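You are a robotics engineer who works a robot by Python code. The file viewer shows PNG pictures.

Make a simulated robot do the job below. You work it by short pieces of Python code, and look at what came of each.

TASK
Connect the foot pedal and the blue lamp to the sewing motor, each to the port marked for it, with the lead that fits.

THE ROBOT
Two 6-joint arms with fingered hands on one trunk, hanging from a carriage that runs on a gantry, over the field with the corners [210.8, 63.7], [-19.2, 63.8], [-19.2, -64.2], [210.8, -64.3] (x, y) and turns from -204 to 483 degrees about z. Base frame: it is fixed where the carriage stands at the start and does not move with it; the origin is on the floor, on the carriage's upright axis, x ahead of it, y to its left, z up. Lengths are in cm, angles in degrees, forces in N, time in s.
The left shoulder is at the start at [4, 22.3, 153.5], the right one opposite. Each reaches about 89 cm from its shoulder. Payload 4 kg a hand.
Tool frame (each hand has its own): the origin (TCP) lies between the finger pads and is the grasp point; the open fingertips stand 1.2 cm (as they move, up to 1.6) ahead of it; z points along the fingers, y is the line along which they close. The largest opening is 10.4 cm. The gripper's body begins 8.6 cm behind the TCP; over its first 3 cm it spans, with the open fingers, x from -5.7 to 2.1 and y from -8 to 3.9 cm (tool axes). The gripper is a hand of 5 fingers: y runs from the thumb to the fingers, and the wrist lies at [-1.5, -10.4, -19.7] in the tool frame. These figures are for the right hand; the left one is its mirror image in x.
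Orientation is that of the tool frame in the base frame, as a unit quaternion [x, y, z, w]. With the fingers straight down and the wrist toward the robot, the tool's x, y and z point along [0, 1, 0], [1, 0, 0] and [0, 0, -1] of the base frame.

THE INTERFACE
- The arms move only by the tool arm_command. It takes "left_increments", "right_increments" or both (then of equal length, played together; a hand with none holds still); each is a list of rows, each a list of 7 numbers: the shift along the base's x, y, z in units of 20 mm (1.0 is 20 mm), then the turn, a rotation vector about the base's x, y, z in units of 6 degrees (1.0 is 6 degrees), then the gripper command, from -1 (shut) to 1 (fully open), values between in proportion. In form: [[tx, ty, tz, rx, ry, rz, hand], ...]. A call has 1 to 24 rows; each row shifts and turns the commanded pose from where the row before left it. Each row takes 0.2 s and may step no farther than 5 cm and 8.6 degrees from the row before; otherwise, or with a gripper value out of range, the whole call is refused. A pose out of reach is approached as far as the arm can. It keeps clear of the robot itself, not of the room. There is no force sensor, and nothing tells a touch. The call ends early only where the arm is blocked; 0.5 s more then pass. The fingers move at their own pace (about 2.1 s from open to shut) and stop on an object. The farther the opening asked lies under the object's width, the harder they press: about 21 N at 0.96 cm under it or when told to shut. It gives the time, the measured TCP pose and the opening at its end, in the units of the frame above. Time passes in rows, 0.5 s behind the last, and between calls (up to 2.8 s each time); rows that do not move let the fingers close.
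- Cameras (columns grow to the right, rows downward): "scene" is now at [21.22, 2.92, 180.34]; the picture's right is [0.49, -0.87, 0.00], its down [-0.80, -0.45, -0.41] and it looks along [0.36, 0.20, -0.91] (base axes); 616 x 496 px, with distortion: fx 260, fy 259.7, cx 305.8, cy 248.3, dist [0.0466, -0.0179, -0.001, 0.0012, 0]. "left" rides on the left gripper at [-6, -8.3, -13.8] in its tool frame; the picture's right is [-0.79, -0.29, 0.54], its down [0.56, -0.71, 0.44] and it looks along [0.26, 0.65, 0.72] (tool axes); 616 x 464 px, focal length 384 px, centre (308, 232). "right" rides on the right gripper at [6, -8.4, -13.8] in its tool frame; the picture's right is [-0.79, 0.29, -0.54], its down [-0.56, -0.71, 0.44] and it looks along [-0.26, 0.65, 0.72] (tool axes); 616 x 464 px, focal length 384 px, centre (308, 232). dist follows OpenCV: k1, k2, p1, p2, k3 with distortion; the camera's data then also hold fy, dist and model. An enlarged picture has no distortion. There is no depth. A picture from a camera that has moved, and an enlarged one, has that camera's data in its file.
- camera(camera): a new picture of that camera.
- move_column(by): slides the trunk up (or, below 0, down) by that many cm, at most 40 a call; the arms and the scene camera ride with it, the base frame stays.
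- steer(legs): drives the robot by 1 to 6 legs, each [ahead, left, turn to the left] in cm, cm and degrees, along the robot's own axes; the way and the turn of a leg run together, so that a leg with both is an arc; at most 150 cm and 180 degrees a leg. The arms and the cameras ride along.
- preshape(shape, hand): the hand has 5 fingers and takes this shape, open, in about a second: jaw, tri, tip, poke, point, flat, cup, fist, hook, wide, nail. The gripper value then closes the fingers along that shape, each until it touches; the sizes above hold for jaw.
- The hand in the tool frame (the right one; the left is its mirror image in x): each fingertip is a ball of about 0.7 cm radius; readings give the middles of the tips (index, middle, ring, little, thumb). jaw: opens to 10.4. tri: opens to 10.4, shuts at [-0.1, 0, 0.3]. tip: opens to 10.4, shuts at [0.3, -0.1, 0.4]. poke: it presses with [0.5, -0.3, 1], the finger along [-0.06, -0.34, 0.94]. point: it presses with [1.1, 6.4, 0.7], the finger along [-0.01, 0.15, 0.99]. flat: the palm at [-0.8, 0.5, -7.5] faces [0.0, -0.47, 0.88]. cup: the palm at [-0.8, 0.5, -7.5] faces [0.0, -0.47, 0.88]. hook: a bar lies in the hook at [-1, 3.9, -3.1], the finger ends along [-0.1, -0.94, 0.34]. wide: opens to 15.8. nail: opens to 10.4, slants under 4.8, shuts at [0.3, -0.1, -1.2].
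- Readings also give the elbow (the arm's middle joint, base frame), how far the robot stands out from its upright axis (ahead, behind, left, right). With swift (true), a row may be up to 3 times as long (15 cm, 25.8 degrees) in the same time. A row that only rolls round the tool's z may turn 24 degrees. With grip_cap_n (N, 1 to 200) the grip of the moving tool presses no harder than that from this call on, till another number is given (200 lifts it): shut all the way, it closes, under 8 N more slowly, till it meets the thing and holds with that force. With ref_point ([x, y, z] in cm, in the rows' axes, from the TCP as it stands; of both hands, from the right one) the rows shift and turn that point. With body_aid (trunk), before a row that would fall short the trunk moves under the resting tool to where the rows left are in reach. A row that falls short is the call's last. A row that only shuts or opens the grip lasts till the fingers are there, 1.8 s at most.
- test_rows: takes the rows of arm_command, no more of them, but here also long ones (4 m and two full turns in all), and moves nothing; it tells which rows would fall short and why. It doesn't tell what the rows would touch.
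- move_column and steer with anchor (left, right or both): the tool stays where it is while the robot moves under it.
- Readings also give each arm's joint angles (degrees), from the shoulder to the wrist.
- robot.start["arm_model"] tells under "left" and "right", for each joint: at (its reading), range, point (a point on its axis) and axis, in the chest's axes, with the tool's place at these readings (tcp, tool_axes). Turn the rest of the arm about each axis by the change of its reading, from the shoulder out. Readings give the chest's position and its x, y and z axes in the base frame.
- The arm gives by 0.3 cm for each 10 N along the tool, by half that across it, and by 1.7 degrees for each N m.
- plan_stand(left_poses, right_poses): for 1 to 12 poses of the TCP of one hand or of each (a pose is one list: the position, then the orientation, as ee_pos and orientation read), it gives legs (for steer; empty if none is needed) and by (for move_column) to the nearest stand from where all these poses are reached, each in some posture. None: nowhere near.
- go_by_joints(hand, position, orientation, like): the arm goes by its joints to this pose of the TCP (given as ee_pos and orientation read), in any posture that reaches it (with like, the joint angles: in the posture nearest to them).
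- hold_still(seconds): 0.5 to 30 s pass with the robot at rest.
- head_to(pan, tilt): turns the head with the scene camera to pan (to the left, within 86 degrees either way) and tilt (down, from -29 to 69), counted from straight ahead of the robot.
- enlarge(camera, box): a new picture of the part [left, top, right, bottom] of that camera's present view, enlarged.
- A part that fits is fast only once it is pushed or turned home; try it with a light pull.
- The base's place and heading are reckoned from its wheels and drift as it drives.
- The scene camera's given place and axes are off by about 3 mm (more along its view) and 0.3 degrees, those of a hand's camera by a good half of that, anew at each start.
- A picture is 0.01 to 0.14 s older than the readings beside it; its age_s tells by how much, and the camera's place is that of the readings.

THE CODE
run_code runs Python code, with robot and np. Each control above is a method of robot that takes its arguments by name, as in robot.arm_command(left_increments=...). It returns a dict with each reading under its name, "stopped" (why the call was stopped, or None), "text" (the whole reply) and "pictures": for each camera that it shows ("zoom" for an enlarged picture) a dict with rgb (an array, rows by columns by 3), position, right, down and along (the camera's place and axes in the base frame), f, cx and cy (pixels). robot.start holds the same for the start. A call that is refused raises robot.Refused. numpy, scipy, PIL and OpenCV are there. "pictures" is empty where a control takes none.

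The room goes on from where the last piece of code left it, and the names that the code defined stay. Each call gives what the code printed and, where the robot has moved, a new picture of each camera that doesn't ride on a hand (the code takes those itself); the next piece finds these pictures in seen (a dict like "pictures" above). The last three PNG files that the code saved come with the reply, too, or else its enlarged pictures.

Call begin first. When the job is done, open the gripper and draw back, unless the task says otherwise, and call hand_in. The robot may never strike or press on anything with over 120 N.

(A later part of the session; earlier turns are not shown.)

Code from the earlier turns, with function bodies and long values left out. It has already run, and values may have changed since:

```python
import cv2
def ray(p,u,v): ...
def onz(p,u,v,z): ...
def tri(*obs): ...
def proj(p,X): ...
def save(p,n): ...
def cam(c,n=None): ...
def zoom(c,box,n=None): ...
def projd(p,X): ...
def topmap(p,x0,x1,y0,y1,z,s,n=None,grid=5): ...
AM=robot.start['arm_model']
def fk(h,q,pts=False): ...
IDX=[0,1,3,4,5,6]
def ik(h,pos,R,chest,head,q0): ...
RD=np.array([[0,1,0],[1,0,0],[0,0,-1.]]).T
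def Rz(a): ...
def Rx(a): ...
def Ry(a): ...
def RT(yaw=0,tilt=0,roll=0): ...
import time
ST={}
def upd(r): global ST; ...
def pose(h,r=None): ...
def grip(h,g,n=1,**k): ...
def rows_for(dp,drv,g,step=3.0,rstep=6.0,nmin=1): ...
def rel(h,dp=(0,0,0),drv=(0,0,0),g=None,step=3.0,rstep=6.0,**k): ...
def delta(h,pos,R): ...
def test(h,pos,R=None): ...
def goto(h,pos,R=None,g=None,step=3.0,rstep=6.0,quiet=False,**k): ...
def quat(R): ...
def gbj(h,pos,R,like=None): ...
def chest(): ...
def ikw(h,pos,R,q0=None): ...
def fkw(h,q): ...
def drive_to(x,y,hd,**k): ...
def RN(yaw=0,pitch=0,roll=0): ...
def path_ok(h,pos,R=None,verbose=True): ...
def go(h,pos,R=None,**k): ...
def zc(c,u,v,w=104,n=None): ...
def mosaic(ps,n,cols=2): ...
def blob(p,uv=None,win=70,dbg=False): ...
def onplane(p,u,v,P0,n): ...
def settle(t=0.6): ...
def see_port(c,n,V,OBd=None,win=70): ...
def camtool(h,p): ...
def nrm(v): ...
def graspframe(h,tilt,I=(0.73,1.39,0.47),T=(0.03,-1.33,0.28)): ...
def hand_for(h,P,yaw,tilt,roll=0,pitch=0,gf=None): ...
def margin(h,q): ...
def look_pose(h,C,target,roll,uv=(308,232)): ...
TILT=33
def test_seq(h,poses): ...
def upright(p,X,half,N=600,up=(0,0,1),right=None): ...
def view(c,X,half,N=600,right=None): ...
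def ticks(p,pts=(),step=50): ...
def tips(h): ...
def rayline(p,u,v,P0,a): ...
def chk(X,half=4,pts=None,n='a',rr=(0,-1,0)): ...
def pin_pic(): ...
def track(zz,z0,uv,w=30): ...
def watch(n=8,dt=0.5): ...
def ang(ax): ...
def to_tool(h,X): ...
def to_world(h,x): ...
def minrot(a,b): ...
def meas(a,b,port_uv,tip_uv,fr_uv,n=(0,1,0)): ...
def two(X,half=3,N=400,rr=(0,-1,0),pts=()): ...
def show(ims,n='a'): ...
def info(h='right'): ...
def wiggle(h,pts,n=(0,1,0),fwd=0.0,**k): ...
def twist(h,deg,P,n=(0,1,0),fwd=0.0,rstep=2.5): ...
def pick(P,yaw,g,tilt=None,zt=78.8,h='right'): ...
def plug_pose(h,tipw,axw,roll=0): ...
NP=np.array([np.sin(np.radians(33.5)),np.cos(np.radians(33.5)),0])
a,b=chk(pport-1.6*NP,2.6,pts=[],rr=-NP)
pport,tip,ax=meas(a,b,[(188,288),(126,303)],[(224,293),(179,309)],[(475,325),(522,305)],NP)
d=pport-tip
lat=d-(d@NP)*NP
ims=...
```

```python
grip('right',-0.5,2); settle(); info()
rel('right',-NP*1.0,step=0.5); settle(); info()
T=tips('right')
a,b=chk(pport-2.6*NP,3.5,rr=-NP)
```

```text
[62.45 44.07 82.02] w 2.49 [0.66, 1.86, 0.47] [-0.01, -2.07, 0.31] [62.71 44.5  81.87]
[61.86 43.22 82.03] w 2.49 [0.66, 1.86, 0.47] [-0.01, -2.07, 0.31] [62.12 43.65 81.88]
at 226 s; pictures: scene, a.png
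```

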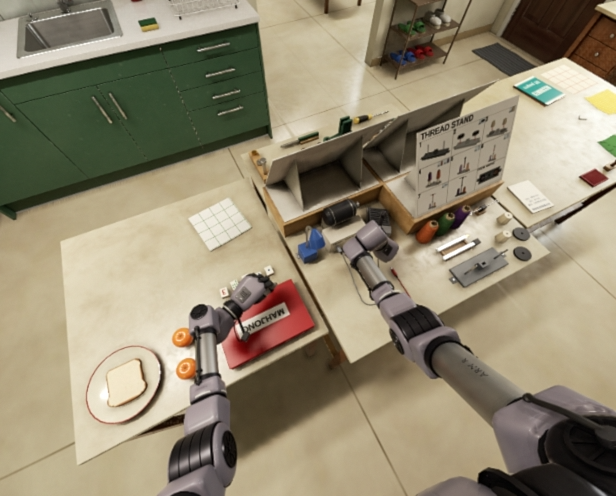

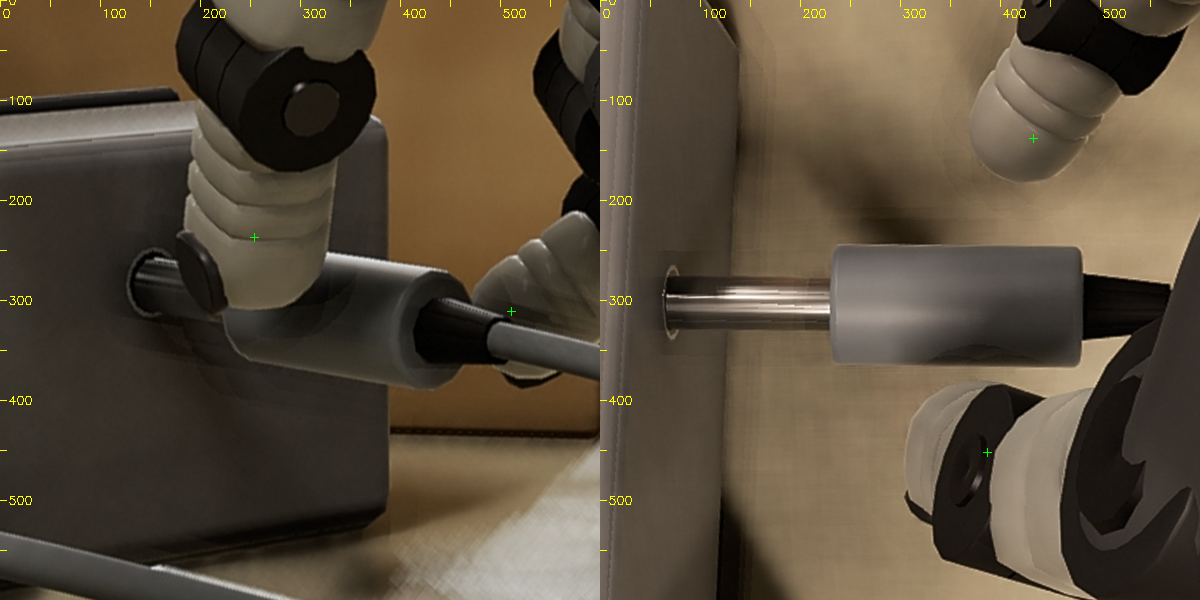

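```python
po,e0=tri((a,153,284),(b,72,302)); rear,e1=tri((a,437,331),(b,482,305)); ax=nrm(po-rear); print(po,rear,e0,e1,np.linalg.norm(po-rear),ang(ax))
Pg=rear+ax*0.75
M=tips('right')[[0,4]].mean(0); print(M,Pg)
rel('right',Pg+[0,0,0.1]-M,step=0.3); grip('right',-1,3); settle(); info(); print(ST['chest axes'][2])
ideal=po-NP*((po-Pg)@NP); lev=ideal-Pg; print('level by',lev)
rel('right',lev,step=0.2); settle(0.5); info(); print(ST['chest axes'][2])
X=po-2.2*NP; ims=two(X,3.3,rr=-NP)
for i in range(2):
    rel('right',NP*0.25,step=0.125); settle(0.5); info(); print(ST['chest axes'][2]); ims+=two(X,3.3,rr=-NP)
show(ims)
```

```text
[64.28 46.98 81.45] [61.59 43.   81.31] [0.09 0.09] [0.04 0.04] 4.810289573941152 (np.float64(-34.01616696212429), np.float64(1.6438254230774885))
[62.12 43.65 81.88] [62.01 43.62 81.33]
[61.82 43.28 81.71] w 0.75 [0.59, 0.77, 0.36] [-0.18, -1.34, 0.2] [61.86 43.72 81.66]
[-0.0001, 0.0002, 1.0]
level by [ 0.03 -0.02  0.12]
[61.91 43.1  81.85] w 0.75 [0.59, 0.77, 0.36] [-0.18, -1.34, 0.2] [61.95 43.54 81.8 ]
[-0.0001, 0.0001, 1.0]
[62.05 43.33 81.62] w 0.75 [0.59, 0.77, 0.36] [-0.02, -1.31, 0.17] [62.15 43.79 81.61]
[0.0002, 0.0004, 1.0]
[62.05 43.48 81.66] w 0.75 [0.59, 0.77, 0.36] [-0.02, -1.31, 0.17] [62.15 43.94 81.65]
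[0.0003, 0.0005, 1.0]
at 233 s; pictures: scene, a.png
```

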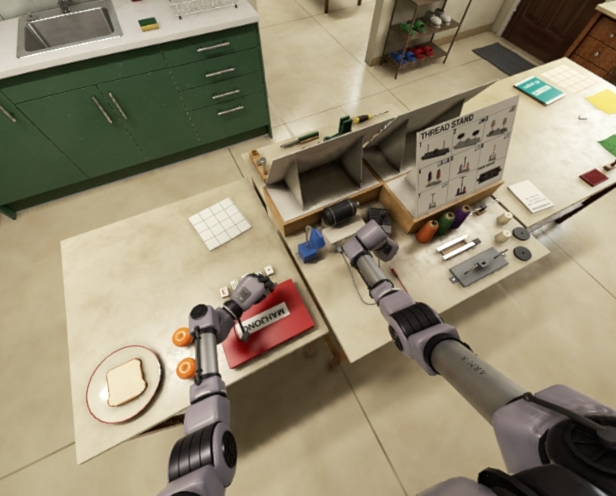

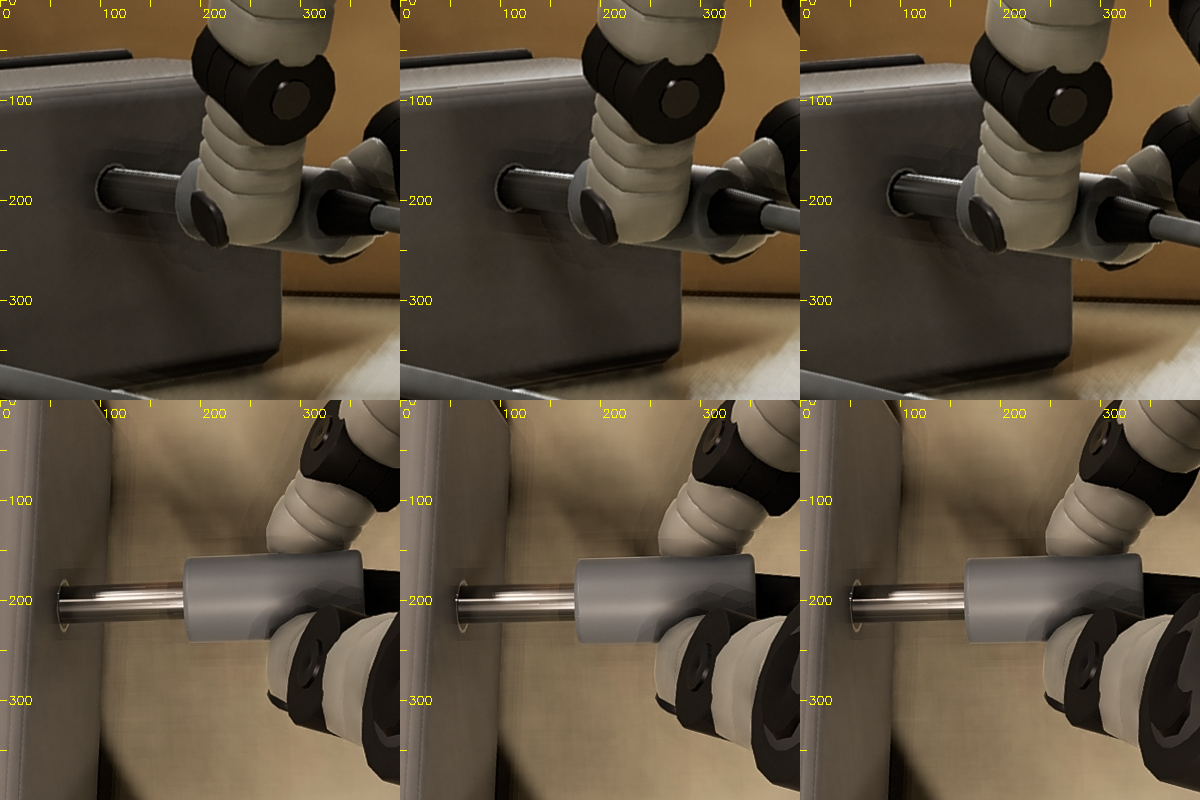

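```python
rel('right',-NP*0.2,step=0.2); grip('right',-0.5,2); settle(0.5)
rel('right',np.array([0,0,4])-NP*1.0+np.cross(NP,[0,0,1])*0.8,step=1); rel('right',np.array([0,0,3])-NP*3,step=2); settle()
Vr=cam('right','b'); Vl=cam('left','c'); Vs=zc('scene',385,195,200,'a')
print(Vs['position'])
```

```text
[ 15.41  12.91 167.75]
at 239 s; pictures: scene, b.png, c.png, a.png
```

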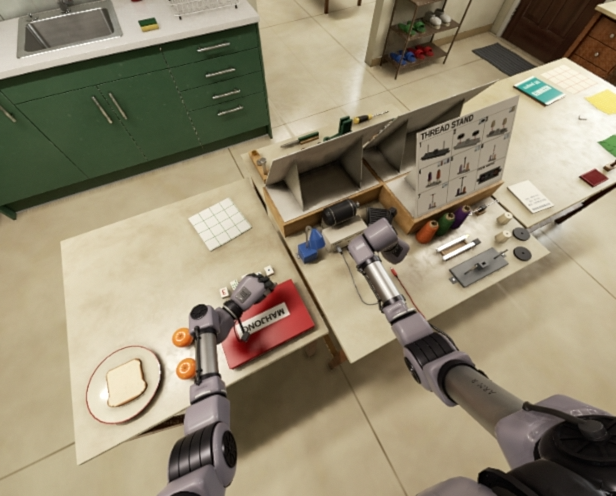

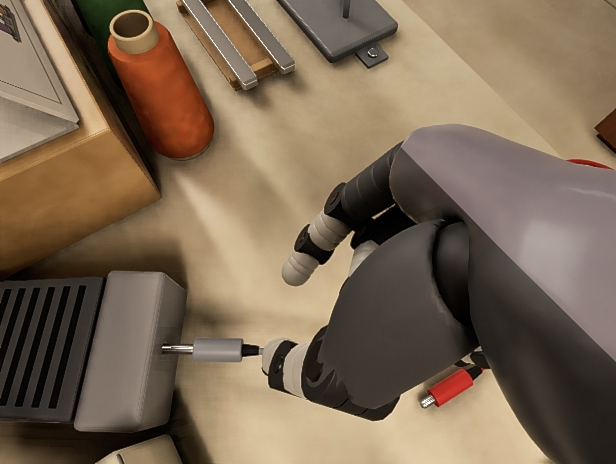

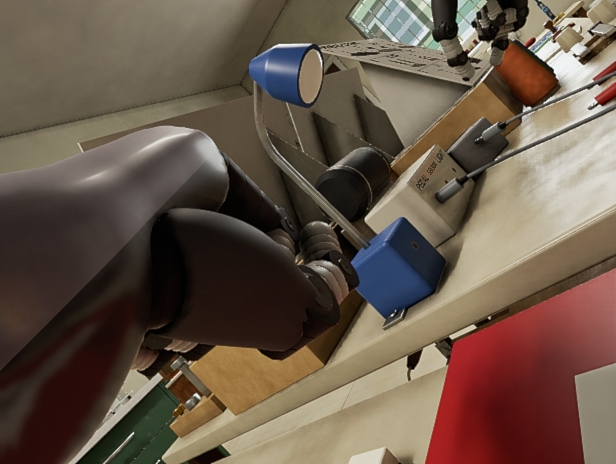

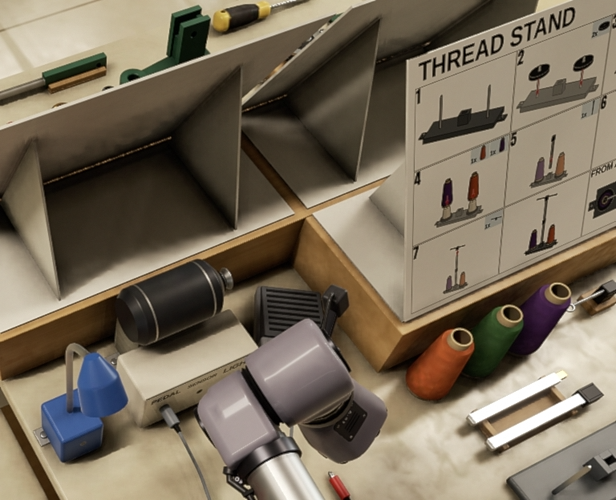

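```python
Sc=cam('scene')
print('sign TL',tri((Vl,320,45),(Vs,407,59)),'sign BL',tri((Vl,473,83),(Vs,403,322),(Vr,78,125)))
print('board TL',tri((Vl,82,147),(Sc,268,153)))
print('riser corner',tri((Vr,108,131),(Vs,401,335)))
print('motor end',tri((Vl,340,197),(Vs,124,322)))
print('shade top',tri((Vl,250,68),(Vs,92,356)))
print('block top corners',[onz(Vr,*uv,83.4) for uv in [(108,272),(165,272),(140,431),(76,427)]])
print('block', tri((Vr,165,273),(Vl,483,117)))
def hand_spheres(h,t,R,shape):
    S=[]
    for x in (-4.2,-1.8,0.6):
        for y,z in [(2,-7),(1.5,-10),(-1.5,-11.5),(-5,-13)]: S.append((x,y,z,2.0))
    S+=[(0.5,-4.5,-9,2.2),(0,-4.3,-5,1.5),(-1.5,-7,-15,4.2),(-1.5,-10.4,-19.7,5.3),(6.3,-9.1,-14.6,2.0),(3.8,-8,-13.8,1.0)]
    if shape=='tip': S+=[(0.8,2,-1,1),(0.9,3.5,-3.5,1.1),(0,-2.2,-0.8,1),(-1,2,-3.2,1.1),(-3,1.8,-3.8,1.1),(-4.8,1.5,-4.6,1.1)]
    else: S+=[(0.6,0.4,-1.5,0.9),(0.8,1.5,-4,1.1),(-1,2,-3.2,1.1),(-3,1.8,-3.8,1.1),(-4.8,1.5,-4.6,1.1),(0,-2.5,-3,1.3)]
    S=np.array(S,float)
    if h=='left': S[:,0]*=-1
    return t+S[:,:3]@R.T,S[:,3]
BOXES={'motorbox':((44.2,49.8,78),(60.2,57,85.4)),'motor':((44.5,54,78),(61.5,62,92)),'shade':((33.2,44,95.3),(39.1,51,102.5)),'stem':((35.5,48,84),(36.8,56,102)),'lampbase':((33,49.5,78),(39.3,55.8,84.5)),
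 'rear':((31,62,78),(110,90,115)),'riser':((75,43.3,78),(110,62,87)),'sign':((77,45,87),(110,62,116)),'spools':((77,36,78),(92,42.5,89.5)),'table':((31,13,70),(110,90,78.1))}
def clear(C,r,skip=()):
    out={}
    for k,(lo,hi) in BOXES.items():
        if k in skip: continue
        d=np.linalg.norm(np.maximum(0,np.maximum(np.array(lo)-C,C-np.array(hi))),axis=1)-r; out[k]=round(float(d.min()),1)
    return dict(sorted(out.items(),key=lambda kv:kv[1])[:3])
def arm_spheres(h,q,c,hd):
    P=fk(h,q,True)[2]@Rz(hd).T+c
    return np.array([P[3]+(P[5]-P[3])*s for s in np.linspace(0,1,8)]),np.full(8,4.5)
EP=np.cross(NP,[0,0,1]); FP=np.array([EP,NP,[0,0,1]]).T
def poke_pose(tipw,lean=20,tilt=10,yaw=0):
    R0=np.array([[0,1,0],[1,0,0],[0,0,-1.]]).T
    R=FP@Rz(yaw)@Rx(tilt)@Ry(-lean)@R0
    return np.array(tipw)-R@np.array([-0.5,-0.3,1.0]),R
top=np.array([65.3,48.6,83.4])
for roll in (15,25,35):
  tr,Rr=hand_for('right',po-2.0*NP,-33.5,TILT,roll); Cr,rr_=hand_spheres('right',tr,Rr,'tip')
  for lean,tilt,yw in [(20,0,0),(20,10,0),(30,0,0),(30,10,0),(30,0,15),(30,-10,15)]:
    tl,Rl=poke_pose(top,lean,tilt,yw); Cl,rl=hand_spheres('left',tl,Rl,'poke')
    print(roll,lean,tilt,yw,'hands',(np.linalg.norm(Cl[:,None]-Cr[None],axis=2)-rl[:,None]-rr_[None]).min().round(1),clear(Cl,rl),clear(Cr,rr_),'wrist',Cl[15])
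```

```text
sign TL (array([ 77.66,  58.97, 112.33]), array([1.18, 1.18])) sign BL (array([76.24, 44.45, 87.64]), array([0.21, 0.27, 0.4 ]))
board TL (array([ 33.21,  70.76, 113.88]), array([0.96, 0.96]))
riser corner (array([75.34, 43.35, 87.13]), array([0.38, 0.38]))
motor end (array([45.78, 57.89, 89.15]), array([0.4, 0.4]))
shade top (array([ 36.09,  48.92, 101.86]), array([0.06, 0.06]))
block top corners [array([69.65, 47.79, 83.4 ]), array([67.84, 44.89, 83.4 ]), array([60.67, 49.52, 83.4 ]), array([62.61, 52.25, 83.4 ])]
block (array([67.85, 44.96, 83.25]), array([0.02, 0.02]))
15 20 0 0 hands 3.1 {'rear': -2.7, 'motor': -0.9, 'motorbox': 0.8} {'motorbox': 2.9, 'table': 3.0, 'motor': 6.9} wrist [52.59 59.41 99.4 ]
15 20 10 0 hands 2.0 {'rear': -0.4, 'motor': 0.1, 'motorbox': 0.8} {'motorbox': 2.9, 'table': 3.0, 'motor': 6.9} wrist [51.04 57.07 99.5 ]
15 30 0 0 hands 3.4 {'rear': -4.1, 'motor': -2.3, 'motorbox': -0.3} {'motorbox': 2.9, 'table': 3.0, 'motor': 6.9} wrist [50.48 60.81 96.28]
15 30 10 0 hands 2.2 {'rear': -2.2, 'motor': -2.1, 'motorbox': -0.3} {'motorbox': 2.9, 'table': 3.0, 'motor': 6.9} wrist [49.23 58.92 96.43]
15 30 0 15 hands 2.8 {'motor': -2.3, 'motorbox': -0.3, 'rear': 0.1} {'motorbox': 2.9, 'table': 3.0, 'motor': 6.9} wrist [47.82 56.56 96.28]
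15 30 -10 15 hands 3.1 {'motor': -2.8, 'rear': -1.9, 'motorbox': -0.4} {'motorbox': 2.9, 'table': 3.0, 'motor': 6.9} wrist [48.52 58.65 95.73]
25 20 0 0 hands 3.3 {'rear': -2.7, 'motor': -0.9, 'motorbox': 0.8} {'table': 2.6, 'motorbox': 3.1, 'motor': 7.1} wrist [52.59 59.41 99.4 ]
25 20 10 0 hands 2.1 {'rear': -0.4, 'motor': 0.1, 'motorbox': 0.8} {'table': 2.6, 'motorbox': 3.1, 'motor': 7.1} wrist [51.04 57.07 99.5 ]
25 30 0 0 hands 3.2 {'rear': -4.1, 'motor': -2.3, 'motorbox': -0.3} {'table': 2.6, 'motorbox': 3.1, 'motor': 7.1} wrist [50.48 60.81 96.28]
25 30 10 0 hands 2.2 {'rear': -2.2, 'motor': -2.1, 'motorbox': -0.3} {'table': 2.6, 'motorbox': 3.1, 'motor': 7.1} wrist [49.23 58.92 96.43]
25 30 0 15 hands 2.7 {'motor': -2.3, 'motorbox': -0.3, 'rear': 0.1} {'table': 2.6, 'motorbox': 3.1, 'motor': 7.1} wrist [47.82 56.56 96.28]
25 30 -10 15 hands 3.0 {'motor': -2.8, 'rear': -1.9, 'motorbox': -0.4} {'table': 2.6, 'motorbox': 3.1, 'motor': 7.1} wrist [48.52 58.65 95.73]
35 20 0 0 hands 3.1 {'rear': -2.7, 'motor': -0.9, 'motorbox': 0.8} {'table': 2.2, 'motorbox': 3.4, 'motor': 7.3} wrist [52.59 59.41 99.4 ]
35 20 10 0 hands 2.2 {'rear': -0.4, 'motor': 0.1, 'motorbox': 0.8} {'table': 2.2, 'motorbox': 3.4, 'motor': 7.3} wrist [51.04 57.07 99.5 ]
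35 30 0 0 hands 3.0 {'rear': -4.1, 'motor': -2.3, 'motorbox': -0.3} {'table': 2.2, 'motorbox': 3.4, 'motor': 7.3} wrist [50.48 60.81 96.28]
35 30 10 0 hands 2.3 {'rear': -2.2, 'motor': -2.1, 'motorbox': -0.3} {'table': 2.2, 'motorbox': 3.4, 'motor': 7.3} wrist [49.23 58.92 96.43]
35 30 0 15 hands 2.8 {'motor': -2.3, 'motorbox': -0.3, 'rear': 0.1} {'table': 2.2, 'motorbox': 3.4, 'motor': 7.3} wrist [47.82 56.56 96.28]
35 30 -10 15 hands 3.1 {'motor': -2.8, 'rear': -1.9, 'motorbox': -0.4} {'table': 2.2, 'motorbox': 3.4, 'motor': 7.3} wrist [48.52 58.65 95.73]
at 239 s; pictures: none, as the robot has not moved
```

```python
BOXES['sign']=((76.2,44.4,87),(110,62,116))
def poke_pose(h,tipw,lean=20,tilt=10,yaw=0):
    if h=='left':
        R=FP@Rz(yaw)@Rx(tilt)@Ry(-lean)@RD; tp=np.array([-0.5,-0.3,1.0])
    else:
        R=FP@Rz(-yaw)@Rx(tilt)@Ry(lean)@Rz(180)@RD; tp=np.array([0.5,-0.3,1.0])
    return np.array(tipw)-R@tp,R
import itertools
for hp,hh in [('right','left'),('left','right')]:
  out=[]
  for roll,tl_ in itertools.product((15,28,40),(33,45)):
    sg=1 if hp=='right' else -1
    tr,Rr=hand_for(hp,po-2.0*NP,-33.5,tl_,sg*roll); Cr,rr_=hand_spheres(hp,tr,Rr,'tip')
    for lean,tilt,yw in itertools.product((-10,0,10,20,30),(-10,0,10,20),(-15,0,15,30,45)):
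        tl,Rl=poke_pose(hh,top,lean,tilt,yw); Cl,rl=hand_spheres(hh,tl,Rl,'poke')
        dh=(np.linalg.norm(Cl[:,None]-Cr[None],axis=2)-rl[:,None]-rr_[None]).min().round(1); c1=clear(Cl,rl);c2=clear(Cr,rr_)
        out.append((min(dh,min(c1.values()),min(c2.values())+0.7),hp,roll,tl_,lean,tilt,yw,float(dh),c1,c2,Cl[15].round(1)))
  out.sort(key=lambda r:-r[0])
  for o in out[:10]: print(o)
```

```text
(2.5999999999999996, 'right', 40, 45, -10, 0, 15, 3.5, {'motor': 2.7, 'motorbox': 3.2, 'sign': 3.9}, {'table': 1.9, 'motorbox': 3.6, 'motor': 7.5}, array([ 59.9,  52.5, 105.5]))
(2.5999999999999996, 'right', 40, 45, -10, 10, 0, 3.1, {'motor': 3.0, 'motorbox': 3.1, 'sign': 4.0}, {'table': 1.9, 'motorbox': 3.6, 'motor': 7.5}, array([ 59. ,  50.5, 105.6]))
(2.4, 'right', 28, 45, -10, 10, -15, 3.1, {'motor': 2.4, 'motorbox': 3.3, 'sign': 4.0}, {'table': 2.0, 'motorbox': 3.3, 'motor': 7.3}, array([ 59.7,  52.1, 105.6]))
(2.4, 'right', 40, 45, -10, -10, 45, 2.8, {'motor': 2.4, 'motorbox': 2.8, 'rear': 3.7}, {'table': 1.9, 'motorbox': 3.6, 'motor': 7.5}, array([ 57.9,  53. , 104.9]))
(2.4, 'right', 40, 45, -10, 10, -15, 2.9, {'motor': 2.4, 'motorbox': 3.3, 'sign': 4.0}, {'table': 1.9, 'motorbox': 3.6, 'motor': 7.5}, array([ 59.7,  52.1, 105.6]))
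(2.3, 'right', 28, 45, -10, 0, 0, 2.7, {'motor': 2.3, 'rear': 2.9, 'sign': 3.2}, {'table': 2.0, 'motorbox': 3.3, 'motor': 7.3}, array([ 61.1,  53.8, 105.5]))
(2.3, 'right', 40, 33, -10, 0, 0, 2.9, {'motor': 2.3, 'rear': 2.9, 'sign': 3.2}, {'table': 2.1, 'motorbox': 3.5, 'motor': 7.4}, array([ 61.1,  53.8, 105.5]))
(2.3, 'right', 40, 45, -10, 0, 0, 3.5, {'motor': 2.3, 'rear': 2.9, 'sign': 3.2}, {'table': 1.9, 'motorbox': 3.6, 'motor': 7.5}, array([ 61.1,  53.8, 105.5]))
(2.2, 'right', 28, 45, 0, 10, 0, 2.9, {'motor': 2.2, 'motorbox': 2.5, 'rear': 3.9}, {'table': 2.0, 'motorbox': 3.3, 'motor': 7.3}, array([ 56. ,  52.8, 104.1]))
(np.float64(2.2), 'right', 40, 33, 0, 10, 0, 2.2, {'motor': 2.2, 'motorbox': 2.5, 'rear': 3.9}, {'table': 2.1, 'motorbox': 3.5, 'motor': 7.4}, array([ 56. ,  52.8, 104.1]))
(np.float64(2.4), 'left', 40, 45, 10, 20, 15, 2.4, {'motorbox': 3.4, 'motor': 3.8, 'sign': 4.3}, {'table': 1.9, 'motorbox': 3.3, 'motor': 7.5}, array([ 70.9,  35.5, 101.6]))
(np.float64(2.1), 'left', 28, 45, 20, 20, 15, 2.1, {'sign': 3.0, 'motorbox': 4.0, 'spools': 4.5}, {'table': 2.0, 'motorbox': 3.3, 'motor': 7.4}, array([73.6, 33.8, 99.1]))
(np.float64(2.1), 'left', 40, 45, 20, 20, 15, 2.1, {'sign': 3.0, 'motorbox': 4.0, 'spools': 4.5}, {'table': 1.9, 'motorbox': 3.3, 'motor': 7.5}, array([73.6, 33.8, 99.1]))
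(2.0, 'left', 40, 45, 0, 20, 0, 2.5, {'motor': 2.0, 'sign': 2.5, 'motorbox': 2.9}, {'table': 1.9, 'motorbox': 3.3, 'motor': 7.5}, array([ 70.9,  38.7, 103.5]))
(np.float64(2.0), 'left', 40, 45, 20, 10, 30, 2.0, {'sign': 3.3, 'motorbox': 4.1, 'motor': 4.9}, {'table': 1.9, 'motorbox': 3.3, 'motor': 7.5}, array([72. , 33.4, 99.5]))
(np.float64(1.9), 'left', 40, 33, 20, 10, 30, 1.9, {'sign': 3.3, 'motorbox': 4.1, 'motor': 4.9}, {'table': 2.1, 'motorbox': 3.0, 'motor': 7.2}, array([72. , 33.4, 99.5]))
(1.8, 'left', 28, 45, 10, 20, 0, 2.5, {'sign': 1.8, 'motor': 3.4, 'motorbox': 3.6}, {'table': 2.0, 'motorbox': 3.3, 'motor': 7.4}, array([ 74.1,  37.4, 101.6]))
(1.8, 'left', 40, 33, 10, 10, 15, 2.4, {'sign': 1.8, 'motor': 3.7, 'motorbox': 3.8}, {'table': 2.1, 'motorbox': 3.0, 'motor': 7.2}, array([ 73.3,  37.6, 102.1]))
(1.8, 'left', 40, 45, 10, 10, 15, 2.9, {'sign': 1.8, 'motor': 3.7, 'motorbox': 3.8}, {'table': 1.9, 'motorbox': 3.3, 'motor': 7.5}, array([ 73.3,  37.6, 102.1]))
(1.8, 'left', 40, 45, 10, 20, 0, 2.3, {'sign': 1.8, 'motor': 3.4, 'motorbox': 3.6}, {'table': 1.9, 'motorbox': 3.3, 'motor': 7.5}, array([ 74.1,  37.4, 101.6]))
at 239 s; pictures: none, as the robot has not moved
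```

```python
tl,Rl=poke_pose('left',top,0,10,5)
RP=[hand_for('right',po-d*NP,-33.5,42,30) for d in (4.2,1.8)]
out=[]
for hd in (50,60,70,80):
  for ahead in (52,58,63):
    for right in (8,14,20):
      for cz in (138,146):
        c=np.r_[top[:2]-(Rz(hd)@np.array([ahead,-right,0]))[:2],cz]
        ql,el=ik('left',tl,Rl,c,hd,[30,-15,0,50,60,-60,-90])
        if el>0.05: continue
        qs=[ik('right',*p,c,hd,[15,0,0,60,-20,-65,130]) for p in RP]
        if max(e for _,e in qs)>0.05: continue
        Al,ra=arm_spheres('left',ql,c,hd); Ar,_=arm_spheres('right',qs[1][0],c,hd)
        m=min(margin('left',ql),*[margin('right',q) for q,_ in qs])
        out.append((round(m,1),hd,ahead,right,c.round(1),ql.round(0),qs[0][0].round(0),clear(Al,ra),np.linalg.norm(Al[:,None]-Ar[None],axis=2).min().round(0)))
out.sort(key=lambda r:-r[0])
for o in out[:14]: print(o)
```

```text
at 239 s; pictures: none, as the robot has not moved
```

```python
print(tl,Rl)
out=[]
for hd in (20,35,50,65):
  for ahead in (45,52,58):
    for right in (-5,3,10):
      for cz in (140,152):
        c=np.r_[top[:2]-(Rz(hd)@np.array([ahead,-right,0]))[:2],cz]
        ql,el=min([ik('left',tl,Rl,c,hd,q0) for q0 in ([30,-15,0,50,40,-70,-80],)],key=lambda r:r[1])
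        qr,er=ik('right',*RP[0],c,hd,[15,0,0,60,-20,-65,110])
        out.append((round(min(margin('left',ql)-5*el,margin('right',qr)-5*er),1),hd,ahead,right,c.round(1),ql.round(0),round(el,1),qr.round(0),round(er,1)))
out.sort(key=lambda r:-r[0])
for o in out[:16]: print(o)
```

```text
[65.72 48.74 84.47] [[ 0.47  0.88  0.08]
 [ 0.87 -0.48  0.15]
 [ 0.17  0.   -0.98]]
(np.float64(2.6), 35, 52, 3, array([ 21. ,  21.2, 152. ]), array([ 32., -20.,   0.,  23.,  17., -29., -73.]), np.float64(0.0), array([  5., -20.,   0.,  42., -51., -28., 144.]), np.float64(0.0))
(np.float64(1.0), 20, 52, -5, array([ 18.1,  26.1, 152. ]), array([ 19., -16.,   0.,  45.,   9., -33., -57.]), np.float64(0.0), array([ 11., -22.,   0.,  32., -50., -23., 132.]), np.float64(0.0))
(np.float64(0.2), 20, 52, 3, array([ 15.4,  33.6, 152. ]), array([ 27., -23.,   0.,  26.,  -5., -21., -43.]), np.float64(0.0), array([  6., -17.,   0.,  47., -26., -29., 108.]), np.float64(0.0))
(np.float64(-2.0), 50, 52, 3, array([ 29.6,  10.7, 152. ]), array([ 38., -18.,   0.,  15.,  30., -35., -95.]), np.float64(0.8), array([  7., -22.,   0.,  36., -66., -34., 172.]), np.float64(0.4))
(np.float64(-2.7), 35, 45, 3, array([ 26.7,  25.2, 152. ]), array([ 11., -23.,   0.,  54.,  11., -41., -74.]), np.float64(0.5), array([ -8., -22.,   0.,  56., -51., -27., 139.]), np.float64(0.0))
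(np.float64(-2.8), 35, 52, -5, array([ 25.6,  14.7, 152. ]), array([ 23., -14.,   0.,  42.,  22., -41., -78.]), np.float64(0.0), array([ 12., -23.,   0.,  24., -76., -25., 172.]), np.float64(0.6))
(np.float64(-4.4), 20, 58, -5, array([ 12.5,  24.1, 152. ]), array([ 39., -14.,   0.,  13.,  21., -19., -64.]), np.float64(1.1), array([ 29., -18.,   0.,   2., -73., -15., 165.]), np.float64(0.9))
(np.float64(-5.3), 50, 45, 3, array([ 34.1,  16.1, 152. ]), array([ 15., -22.,   0.,  51.,  17., -49., -89.]), np.float64(0.0), array([ -6., -23.,   0.,  47., -71., -29., 172.]), np.float64(1.1))
(np.float64(-6.3), 20, 45, -5, array([ 24.7,  28.5, 152. ]), array([  4., -19.,   0.,  65.,   6., -39., -60.]), np.float64(0.0), array([ -2., -23.,   0.,  44., -54., -20., 132.]), np.float64(1.3))
(np.float64(-6.3), 65, 45, 10, array([ 37.2,  12. , 152. ]), array([  41.,  -23.,    0.,    5.,   34.,  -36., -110.]), np.float64(0.8), array([ -7., -23.,   0.,  55., -60., -40., 172.]), np.float64(1.3))
(np.float64(-7.3), 50, 58, 10, array([ 20.4,  10.6, 140. ]), array([ 56., -23.,   0.,   2.,  31., -37., -87.]), np.float64(1.5), array([  4., -23.,   0.,  70., -40., -53., 135.]), np.float64(0.3))
(np.float64(-7.7), 50, 45, 10, array([ 28.7,  20.6, 152. ]), array([  41.,  -23.,    0.,    2.,   39.,  -26., -103.]), np.float64(1.5), array([ -9., -20.,   0.,  58., -56., -32., 157.]), np.float64(0.0))
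(np.float64(-8.5), 35, 58, -5, array([ 20.7,  11.2, 152. ]), array([ 40., -12.,   0.,  15.,  33., -30., -86.]), np.float64(1.8), array([ 25., -22.,   0.,  10., -70., -25., 172.]), np.float64(1.7))
(np.float64(-9.2), 35, 58, 3, array([ 16.1,  17.8, 140. ]), array([ 30., -23.,   0.,  50.,   8., -53., -63.]), np.float64(0.3), array([  6., -23.,   0.,  68., -29., -50., 115.]), np.float64(1.8))
(np.float64(-9.7), 20, 58, 3, array([  9.8,  31.6, 140. ]), array([ 28., -23.,   0.,  50.,   3., -47., -48.]), np.float64(1.9), array([  7., -21.,   0.,  71., -20., -53.,  97.]), np.float64(0.0))
(np.float64(-10.3), 20, 45, 3, array([ 22.,  36., 152.]), array([ 10., -23.,   0.,  53.,   7., -33., -60.]), np.float64(2.1), array([ -6., -19.,   0.,  61., -25., -30., 103.]), np.float64(0.0))
at 239 s; pictures: none, as the robot has not moved
```

```python
def fast_ik(h,pos,R,c,hd,q0,it=25):
    Rc=Rz(hd); pl=Rc.T@(np.array(pos)-c); Rl=Rc.T@R; q=np.array(q0,float); m=AM[h]
    A=[nrm(m['axis'][i]) if i!=2 else None for i in range(7)]; Pt=np.array(m['point']); tcp=np.array(m['tcp']); TA=np.array(m['tool_axes']).T
    for k in range(it):
        Rr=np.eye(3);t=np.zeros(3);ax=[];pp=[]
        for i in IDX:
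            ax.append(Rr@A[i]);pp.append(Rr@Pt[i]+t)
            Ri=cv2.Rodrigues(A[i]*np.radians(q[i]-m['at'][i]))[0]; t=t+Rr@(Pt[i]-Ri@Pt[i]); Rr=Rr@Ri
        T=Rr@tcp+t; e=np.r_[pl-T,20*cv2.Rodrigues(Rl@(Rr@TA).T)[0][:,0]]
        if np.linalg.norm(e)<0.01: break
        ax=np.array(ax);J=np.vstack([np.cross(ax,T-np.array(pp)).T,20*ax.T])
        dq=np.degrees(np.linalg.solve(J.T@J+2*np.eye(6),J.T@e)); dq*=min(1,25/np.abs(dq).max()); q[IDX]+=dq
    return q,np.linalg.norm(e)
def jm(h,q): return min(margin(h,q),q[1]+9+max(0,q[0]-25)*0.45+4,q[3]-15)
def evalB(x,hp,verbose=False):
    hh='left' if hp=='right' else 'right'; sg=1 if hp=='right' else -1
    lean,tilt,yw,roll,tl_,cx,cy,cz,hd=x; c=np.array([cx,cy,cz])
    tl,Rl=poke_pose(hh,top,lean,tilt,yw); Cl,rl=hand_spheres(hh,tl,Rl,'poke')
    tr,Rr=hand_for(hp,po-2.0*NP,-33.5,tl_,sg*roll); Cr,rr_=hand_spheres(hp,tr,Rr,'tip')
    ql,el=fast_ik(hh,tl,Rl,c,hd,[25,-5,0,50,30*sg,-50,-70*sg]); qr,er=fast_ik(hp,tr,Rr,c,hd,[15,-5,0,60,-30*sg,-50,120*sg])
    Al,ra=arm_spheres(hh,ql,c,hd);Ar,_=arm_spheres(hp,qr,c,hd)
    Cl=np.vstack([Cl,Al]);rl=np.r_[rl,ra];Cr=np.vstack([Cr,Ar]);rr_=np.r_[rr_,ra]
    dh=(np.linalg.norm(Cl[:,None]-Cr[None],axis=2)-rl[:,None]-rr_[None]).min(); c1=clear(Cl,rl);c2=clear(Cr,rr_)
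    fd=Rl@np.array([0.06*sg,-0.34,0.94]); fa=np.degrees(np.arccos(-fd[2]))
    s=min(dh,min(c1.values()),min(c2.values())+0.7,jm(hh,ql)/2.5-el,jm(hp,qr)/2.5-er,(33-fa)/3)
    if verbose: print(hp,np.round(x,1),'score',round(s,2),'hands',round(dh,1),c1,c2,'\n hold',ql.round(0),'push',qr.round(0),'finger off vertical',round(fa))
    return s
rng=np.random.default_rng(0); t0=time.time(); BEST={}
lo=np.array([-15,-15,-20,0,25,-15,-40,128,-20]);hi=np.array([50,30,60,50,55,90,50,158,130])
for hp,x in [('right',np.array([10,10,0,35,50,12,30,150,20.])),('left',np.array([25,15,25,35,48,55,-12,145,80.]))]:
    s=evalB(x,hp); sig=np.array([6,6,8,6,5,4,4,3,7.])
    for k in range(1500):
        y=np.clip(x+rng.normal(size=9)*sig*rng.choice([1,0.4,0.15]),lo,hi); sy=evalB(y,hp)
        if sy>=s: x,s=y,sy
    BEST[hp]=x; evalB(x,hp,True); print(time.time()-t0)
```

```text
right [ 13.9  15.2  -2.1  47.3  45.6   9.7  33.3 150.2  17.7] score 1.09 hands 2.5 {'motor': 1.2, 'motorbox': 1.3, 'rear': 1.7} {'table': 1.6, 'motorbox': 3.8, 'motor': 7.7} 
 hold [  37.  -15.    0.   18.   57.  -20. -105.] push [ 30. -12.   0.  22.  11. -32.  90.] finger off vertical 19
24.609774112701416
code71:25: RuntimeWarning: invalid value encountered in arccos
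  fd=Rl@np.array([0.06*sg,-0.34,0.94]); fa=np.degrees(np.arccos(-fd[2]))
left [ 29.6   8.8  23.7  34.2  55.   56.  -12.1 147.5  81.4] score -1.26 hands 2.2 {'spools': 1.9, 'sign': 2.1, 'motorbox': 4.5} {'table': 1.0, 'motorbox': 3.5, 'motor': 7.6} 
 hold [ 27. -12.   0.  18. -58.  24.  21.] push [  26.  -17.    0.   12.  -81.  -15. -171.] finger off vertical 15
60.282564878463745
at 239 s; pictures: none, as the robot has not moved
```

```python
t0=time.time(); SOL=[]
lo=np.array([-15,-25,-30,0,25,-18,-40,126,-30]);hi=np.array([60,35,75,55,58,95,58,158,140])
starts=[('right',[25,5,35,48,45,25,0,140,55.]),('right',[10,15,-5,40,52,5,42,140,5.]),('right',[35,0,50,45,40,32,-5,138,70.]),('left',[35,10,30,45,40,48,-10,138,70.]),('left',[25,15,10,45,35,30,0,138,50.])]
for hp,x in starts:
    x=np.array(x,float); s=evalB(x,hp); sig=np.array([6,6,8,6,5,4,4,3,7.])
    for k in range(900):
        y=np.clip(x+rng.normal(size=9)*sig*rng.choice([1,0.4,0.15]),lo,hi); sy=evalB(y,hp)
        if sy>=s: x,s=y,sy
    SOL.append((s,hp,x)); evalB(x,hp,True)
print(time.time()-t0)
```

```text
right [ 19.2   3.1  23.1  55.   25.1  23.3   7.9 143.8  53.6] score 0.6 hands 2.5 {'motor': 0.6, 'motorbox': 0.8, 'shade': 1.5} {'table': 1.5, 'sign': 3.9, 'motorbox': 4.0} 
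 hold [ 43. -18.   0.  18.  54. -37. -95.] push [ 18. -11.   0.  59.   4. -67. 117.] finger off vertical 6
right [  8.4  10.6   7.6  48.3  56.2  -5.9  46.7 134.6  -0.5] score 1.4 hands 3.0 {'rear': 1.4, 'motorbox': 1.7, 'motor': 2.2} {'table': 1.1, 'motorbox': 3.9, 'motor': 7.8} 
 hold [ 48. -19.   0.  20. -21. -24.  -5.] push [ 44. -12.   0.  31.  17. -52.  85.] finger off vertical 18
right [ 19.1  11.   42.2  52.3  28.6  24.3  -5.2 139.7  53.7] score 1.39 hands 1.4 {'motorbox': 1.5, 'motor': 1.8, 'shade': 2.5} {'table': 1.6, 'motorbox': 3.9, 'sign': 5.2} 
 hold [ 43. -15.   0.  26.  40. -25. -75.] push [ 44. -18.   0.  19.  -5. -49. 132.] finger off vertical 14
left [ 22.4  21.2  39.2  49.3  57.7  26.9 -14.8 133.7  58.6] score -0.77 hands -0.7 {'motorbox': 3.6, 'motor': 4.9, 'riser': 6.7} {'table': 1.0, 'motorbox': 3.7, 'motor': 7.8} 
 hold [ 53. -14.   0.  18.  51. -23. -93.] push [  44.  -23.    0.   13.  -46.  -32. -174.] finger off vertical 25
left [ 10.2  31.    2.   30.5  42.8  39.5   5.6 150.6  42. ] score -2.57 hands 0.0 {'motorbox': 3.3, 'motor': 4.0, 'sign': 4.7} {'table': 2.3, 'motorbox': 3.2, 'motor': 7.4} 
 hold [  37.  -22.    0.   11.   54.  -38. -146.] push [   1.  -19.    0.   49.  -60.  -43. -178.] finger off vertical 36
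79.57779908180237
at 239 s; pictures: none, as the robot has not moved
```

```python
s,hp,x=SOL[2]
for k in range(1500):
    y=np.clip(x+rng.normal(size=9)*np.array([6,6,8,6,5,4,4,3,7.])*rng.choice([0.5,0.25,0.1]),lo,hi); sy=evalB(y,hp)
    if sy>=s: x,s=y,sy
evalB(x,hp,True); XB=x.copy()
lean,tilt,yw,roll,tl_,cx,cy,cz,hd=XB
LP=[poke_pose('left',top+[0,0,dz],lean,tilt,yw) for dz in (6,0,-1)]
RP=[hand_for('right',po-d*NP+[0,0,dz],-33.5,tl_,roll) for d,dz in ((6,4),(4.2,0),(1.2,0))]
for t,R in LP: print('L',*fast_ik('left',t,R,np.array([cx,cy,cz]),hd,[25,-5,0,50,30,-50,-70]))
for t,R in RP: print('R',*fast_ik('right',t,R,np.array([cx,cy,cz]),hd,[15,-5,0,60,-30,-50,120]))
r=robot.plan_stand(left_poses=[list(map(float,np.r_[t,quat(R)])) for t,R in LP],right_poses=[list(map(float,np.r_[t,quat(R)])) for t,R in RP]); print(r['text'])
c0,h0=chest(); Q=Rz(h0-hd)
def tocur(p): return c0+Q@(p[0]-np.array([cx,cy,cz])),Q@p[1]
print(test_seq('left',[tocur(p) for p in LP])[:400]); print(test_seq('right',[tocur(p) for p in RP])[:400])
```

```text
right [ 16.2  10.4  42.3  55.   25.   26.4  -4.5 141.3  55.1] score 1.5 hands 1.5 {'motorbox': 1.6, 'motor': 2.1, 'shade': 3.5} {'table': 1.5, 'sign': 3.9, 'motorbox': 4.0} 
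 hold [ 41. -16.   0.  27.  34. -26. -71.] push [ 42. -17.   0.  20.   0. -51. 127.] finger off vertical 14
L [ 31.91 -19.38   0.    52.04  17.9  -40.2  -57.02] 0.0008644628000624354
L [ 41.04 -16.45   0.    26.9   33.82 -25.5  -71.  ] 0.0028523837500494817
L [ 46.32 -15.51   0.    16.11  44.6  -21.06 -80.91] 0.22882995841133633
R [ 24.25 -20.35   0.    57.84  -5.34 -71.26 125.35] 0.0003304027468594638
R [ 32.21 -17.87   0.    37.93  -2.24 -58.92 126.55] 0.007486514241419239
R [ 47.22 -16.57   0.    10.67   1.69 -45.55 127.58] 0.3294076933676302
legs: None
by: None
left hand would fall short: row 1, 2, 3 (row 1: the arm would meet the robot's body; short by 7.9 cm and 23.0 degrees; the last pose is in reach with the trunk moved by -10.0 cm; with body_aid the robot looks for a place from which the rows are in reach)
left fingertips at the last pose, as now bent (base frame): [[14.7, 54.4, 87.9], [13.5, 55.6, 88.2], [12.2, 56.4, 88.8], [11.0, 57.4, 89.5], [17.
right hand would fall short: row 1, 2, 3 (row 1: the arm would meet the robot's body; short by 17.5 cm and 21.0 degrees; no clear posture reaches the last pose from here; with body_aid the robot looks for a place from which the rows are in reach)
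right fingertips at the last pose, as now bent (base frame): [[16.5, 53.7, 79.2], [18.0, 50.7, 84.0], [17.7, 49.0, 84.7], [17.2, 47.4, 85.2], [14.1, 54.0
at 239 s; pictures: scene
```

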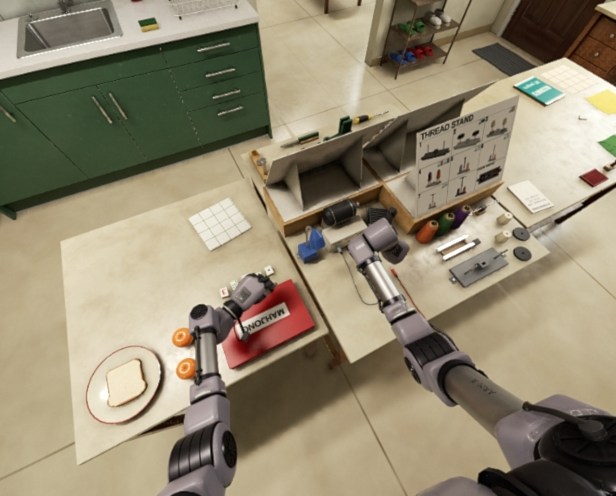

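```python
go('right',(62,38,95),RN(-25,5)); go('right',(67,47,94),RN(-20,0)); settle(); W1=cam('right','a')
Wz=zc('right',230,200,300,'b')
topmap(W1,58,80,42,66,78.1,35,'m')
```

```text
right at [62.07 38.2  95.06] err [-0.07 -0.2  -0.06] [ 0.25  0.26 -0.36] q [-3.5, 32.4, 0.0, 100.1, 10.3, -58.9, 33.7]
right at [66.94 46.89 93.93] err [0.06 0.11 0.07] [-0.15 -0.21  0.15] q [20.6, 29.3, 0.0, 71.1, 20.8, -57.4, 11.2]
at 245 s; pictures: scene, a.png, b.png, m.png
```

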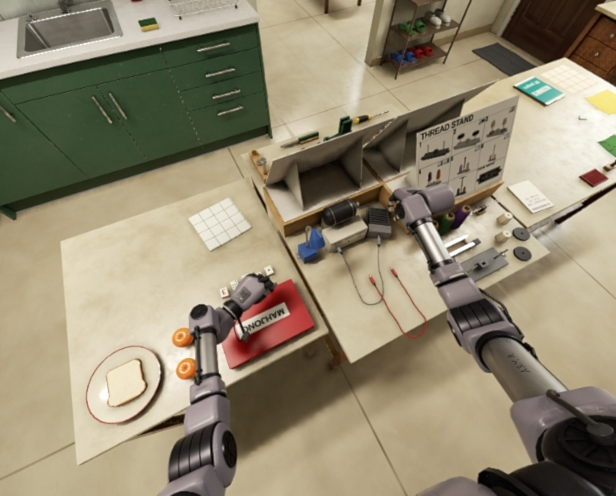

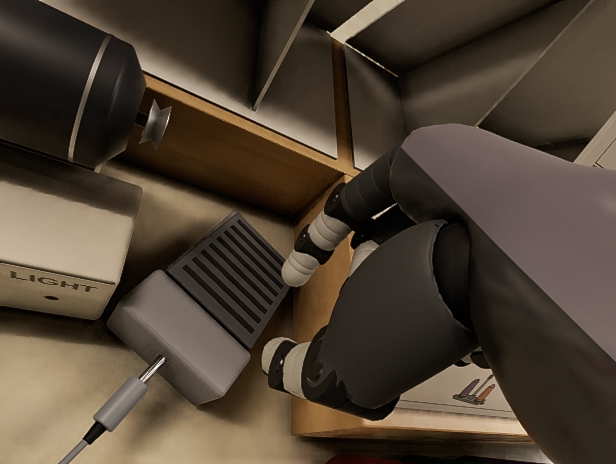

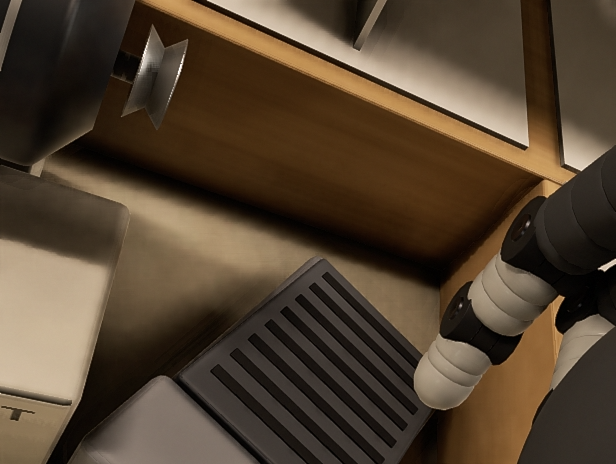

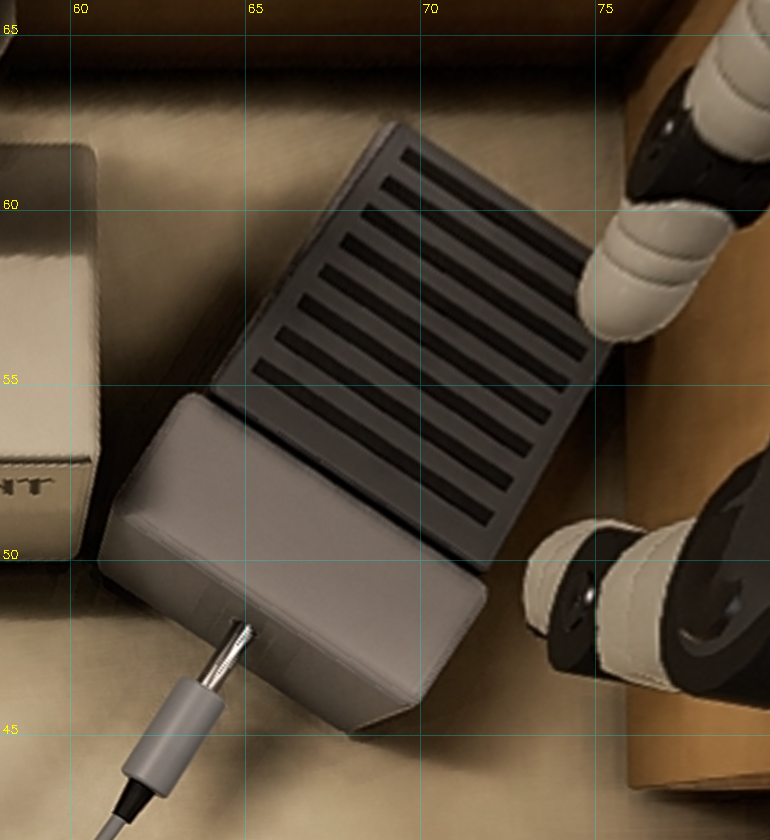

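```python
import re
LIM={}
q_now=np.array(ST['right_joint angles'],float)
for j0 in (-5,10,20,30,40,50):
    qs=[q_now+(np.array([j0,10,0,70,0,-55,20])-q_now)*s for s in (0.5,1)]+[np.array([j0,j1,0,70,0,-55,20.]) for j1 in range(-5,-23,-1)]
    tx=test_seq('right',[fkw('right',q)[:2] for q in qs])
    m=re.search(r'row (\d+)',tx) if 'fall short' in tx else None
    LIM[j0]=qs[int(m.group(1))-1][1] if m else None; print(j0,LIM[j0],tx[:150].replace('\n',' '))
```

```text
-5 -12.0 right hand would fall short: row 10, 11, 12, 13, 14, 15, 16, 17, 18, 19, 20 (row 10: the arm would meet the robot's body; short by 0.6 cm and 1.0 degr
10 -12.0 right hand would fall short: row 10, 11, 12, 13, 14, 15, 16, 17, 18, 19, 20 (row 10: the arm would meet the robot's body; short by 1.1 cm and 1.0 degr
20 -13.0 right hand would fall short: row 11, 12, 13, 14, 15, 16, 17, 18, 19, 20 (row 11: the arm would meet the robot's body; short by 1.3 cm and 1.0 degrees;
30 -17.0 right hand would fall short: row 15, 16, 17, 18, 19, 20 (row 15: the arm would meet the robot's body; short by 1.4 cm and 1.0 degrees; the last pose i
40 -20.0 right hand would fall short: row 18, 19, 20 (row 18: the arm would meet the robot's body; short by 0.8 cm and 1.0 degrees; the last pose is in reach w
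50 None every row is in reach right fingertips at the last pose, as now bent (base frame): [[13.1, 69.7, 125.0], [16.9, 65.7, 127.0], [18.7, 65.2, 126.8], [20
at 245 s; pictures: scene
```

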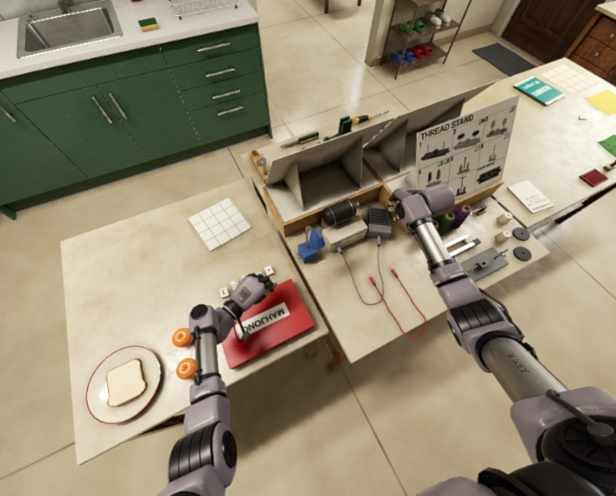

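```python
def jm(h,q): return min(margin(h,q)+1,q[1]-np.interp(q[0],[10,20,30,40,50],[-11,-12,-16,-19,-23])+1,(q[3]-15)/2)
def evalB(x,hp,verbose=False):
    hh='left' if hp=='right' else 'right'; sg=1 if hp=='right' else -1
    lean,tilt,yw,roll,tl_,cx,cy,cz,hd=x; c=np.array([cx,cy,cz])
    tl,Rl=poke_pose(hh,top,lean,tilt,yw); Cl,rl=hand_spheres(hh,tl,Rl,'poke')
    tr,Rr=hand_for(hp,po-2.0*NP,-33.5,tl_,sg*roll); Cr,rr_=hand_spheres(hp,tr,Rr,'tip')
    ql,el=fast_ik(hh,tl-[0,0,0.8],Rl,c,hd,[25,-5,0,50,40,-50,-70]); qr,er=fast_ik(hp,tr+0.8*NP,Rr,c,hd,[15,-5,0,60,-20,-50,90])
    ql2,el2=fast_ik(hh,tl+[0,0,1.5],Rl,c,hd,ql); qr2,er2=fast_ik(hp,tr-2.3*NP,Rr,c,hd,qr)
    Al,ra=arm_spheres(hh,ql,c,hd);Ar,_=arm_spheres(hp,qr,c,hd)
    Cl=np.vstack([Cl,Al]);rl=np.r_[rl,ra];Cr=np.vstack([Cr,Ar]);rr_=np.r_[rr_,ra]
    dh=(np.linalg.norm(Cl[:,None]-Cr[None],axis=2)-rl[:,None]-rr_[None]).min(); c1=clear(Cl,rl);c2=clear(Cr,rr_)
    fd=Rl@nrm([0.06*sg,-0.34,0.94]); fa=np.degrees(np.arccos(min(1,-fd[2])))
    J=min(jm(hh,ql)/2-el,jm(hp,qr)/2-er,jm(hh,ql2)/2-el2,jm(hp,qr2)/2-er2)
    L=np.array([dh,min(c1.values()),min(c2.values())+0.7,J,(35-fa)/3]); s=-np.log(np.exp(-2*L).sum())/2
    if verbose: print(hp,np.round(x,1),'score',round(s,2),'J',round(J,1),'hands',round(dh,1),c1,c2,'\n hold',ql.round(0),ql2.round(0),'push',qr.round(0),qr2.round(0),'finger off vertical',round(fa))
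    return s
t0=time.time(); SOL=[]
starts=[('left',[30,10,25,35,48,58,-8,140,88.]),('left',[35,10,35,45,40,45,-5,140,70.]),('left',[25,10,25,20,50,72,-5,142,105.]),('right',list(XB))]
for hp,x in starts:
    x=np.array(x,float); s=evalB(x,hp); sig=np.array([6,6,8,6,5,4,4,3,7.])
    for k in range(1300):
        y=np.clip(x+rng.normal(size=9)*sig*rng.choice([1,0.4,0.15])*(rng.random(9)<0.6),lo,hi); sy=evalB(y,hp)
        if sy>=s: x,s=y,sy
    SOL.append((s,hp,x)); evalB(x,hp,True)
print(time.time()-t0)
```

```text
left [ 27.8  21.5  14.2  52.6  54.9  66.7 -11.3 148.8  87.8] score 0.67 J 0.8 hands 2.2 {'spools': 2.3, 'sign': 2.6, 'motorbox': 4.4} {'table': 0.9, 'motorbox': 3.6, 'motor': 7.8} 
 hold [  30.  -13.    0.   26.   96.  -20. -143.] [  27.  -14.    0.   34.   83.  -20. -130.] push [ 28. -12.   0.  26.  15. -28. 101.] [ 18. -11.   0.  43.  14. -35. 102.] finger off vertical 26
left [ 28.9 -15.6  61.5  55.   31.2  43.4 -11.2 144.7  64.9] score 0.46 J 0.8 hands 0.9 {'sign': 1.9, 'riser': 2.1, 'spools': 3.7} {'table': 1.5, 'motorbox': 2.6, 'motor': 5.3} 
 hold [  35.  -13.    0.   24.  101.  -12. -102.] [ 33. -15.   0.  31.  83. -12. -85.] push [ 37. -13.   0.  24.   5. -47. 119.] [ 25. -13.   0.  44.   3. -55. 118.] finger off vertical 15
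left [ 11.1  10.9  22.2  20.3  53.7  71.4 -14.  145.3  94.2] score -1.8 J -1.8 hands -0.4 {'sign': 3.0, 'motorbox': 3.8, 'motor': 3.9} {'table': 1.0, 'motorbox': 3.4, 'motor': 7.6} 
 hold [ 36. -20.   0.  13. -44.  -4.  12.] [ 34. -21.   0.  22. -32. -11.  -1.] push [ 25. -15.   0.  18. -84. -14. 173.] [ 16. -16.   0.  34. -60. -17. 145.] finger off vertical 17
right [ 22.2  13.8  41.4  55.   25.1  25.4  -3.7 141.1  55.3] score 0.06 J 0.2 hands 1.2 {'motorbox': 1.3, 'shade': 1.8, 'motor': 2.0} {'table': 1.5, 'sign': 3.9, 'motorbox': 4.0} 
 hold [ 42. -15.   0.  24.  56. -23. -95.] [ 34. -17.   0.  40.  38. -28. -78.] push [ 45. -15.   0.  17.   2. -50. 126.] [ 30. -17.   0.  42.  -1. -61. 125.] finger off vertical 17
149.22397351264954
at 245 s; pictures: none, as the robot has not moved
```

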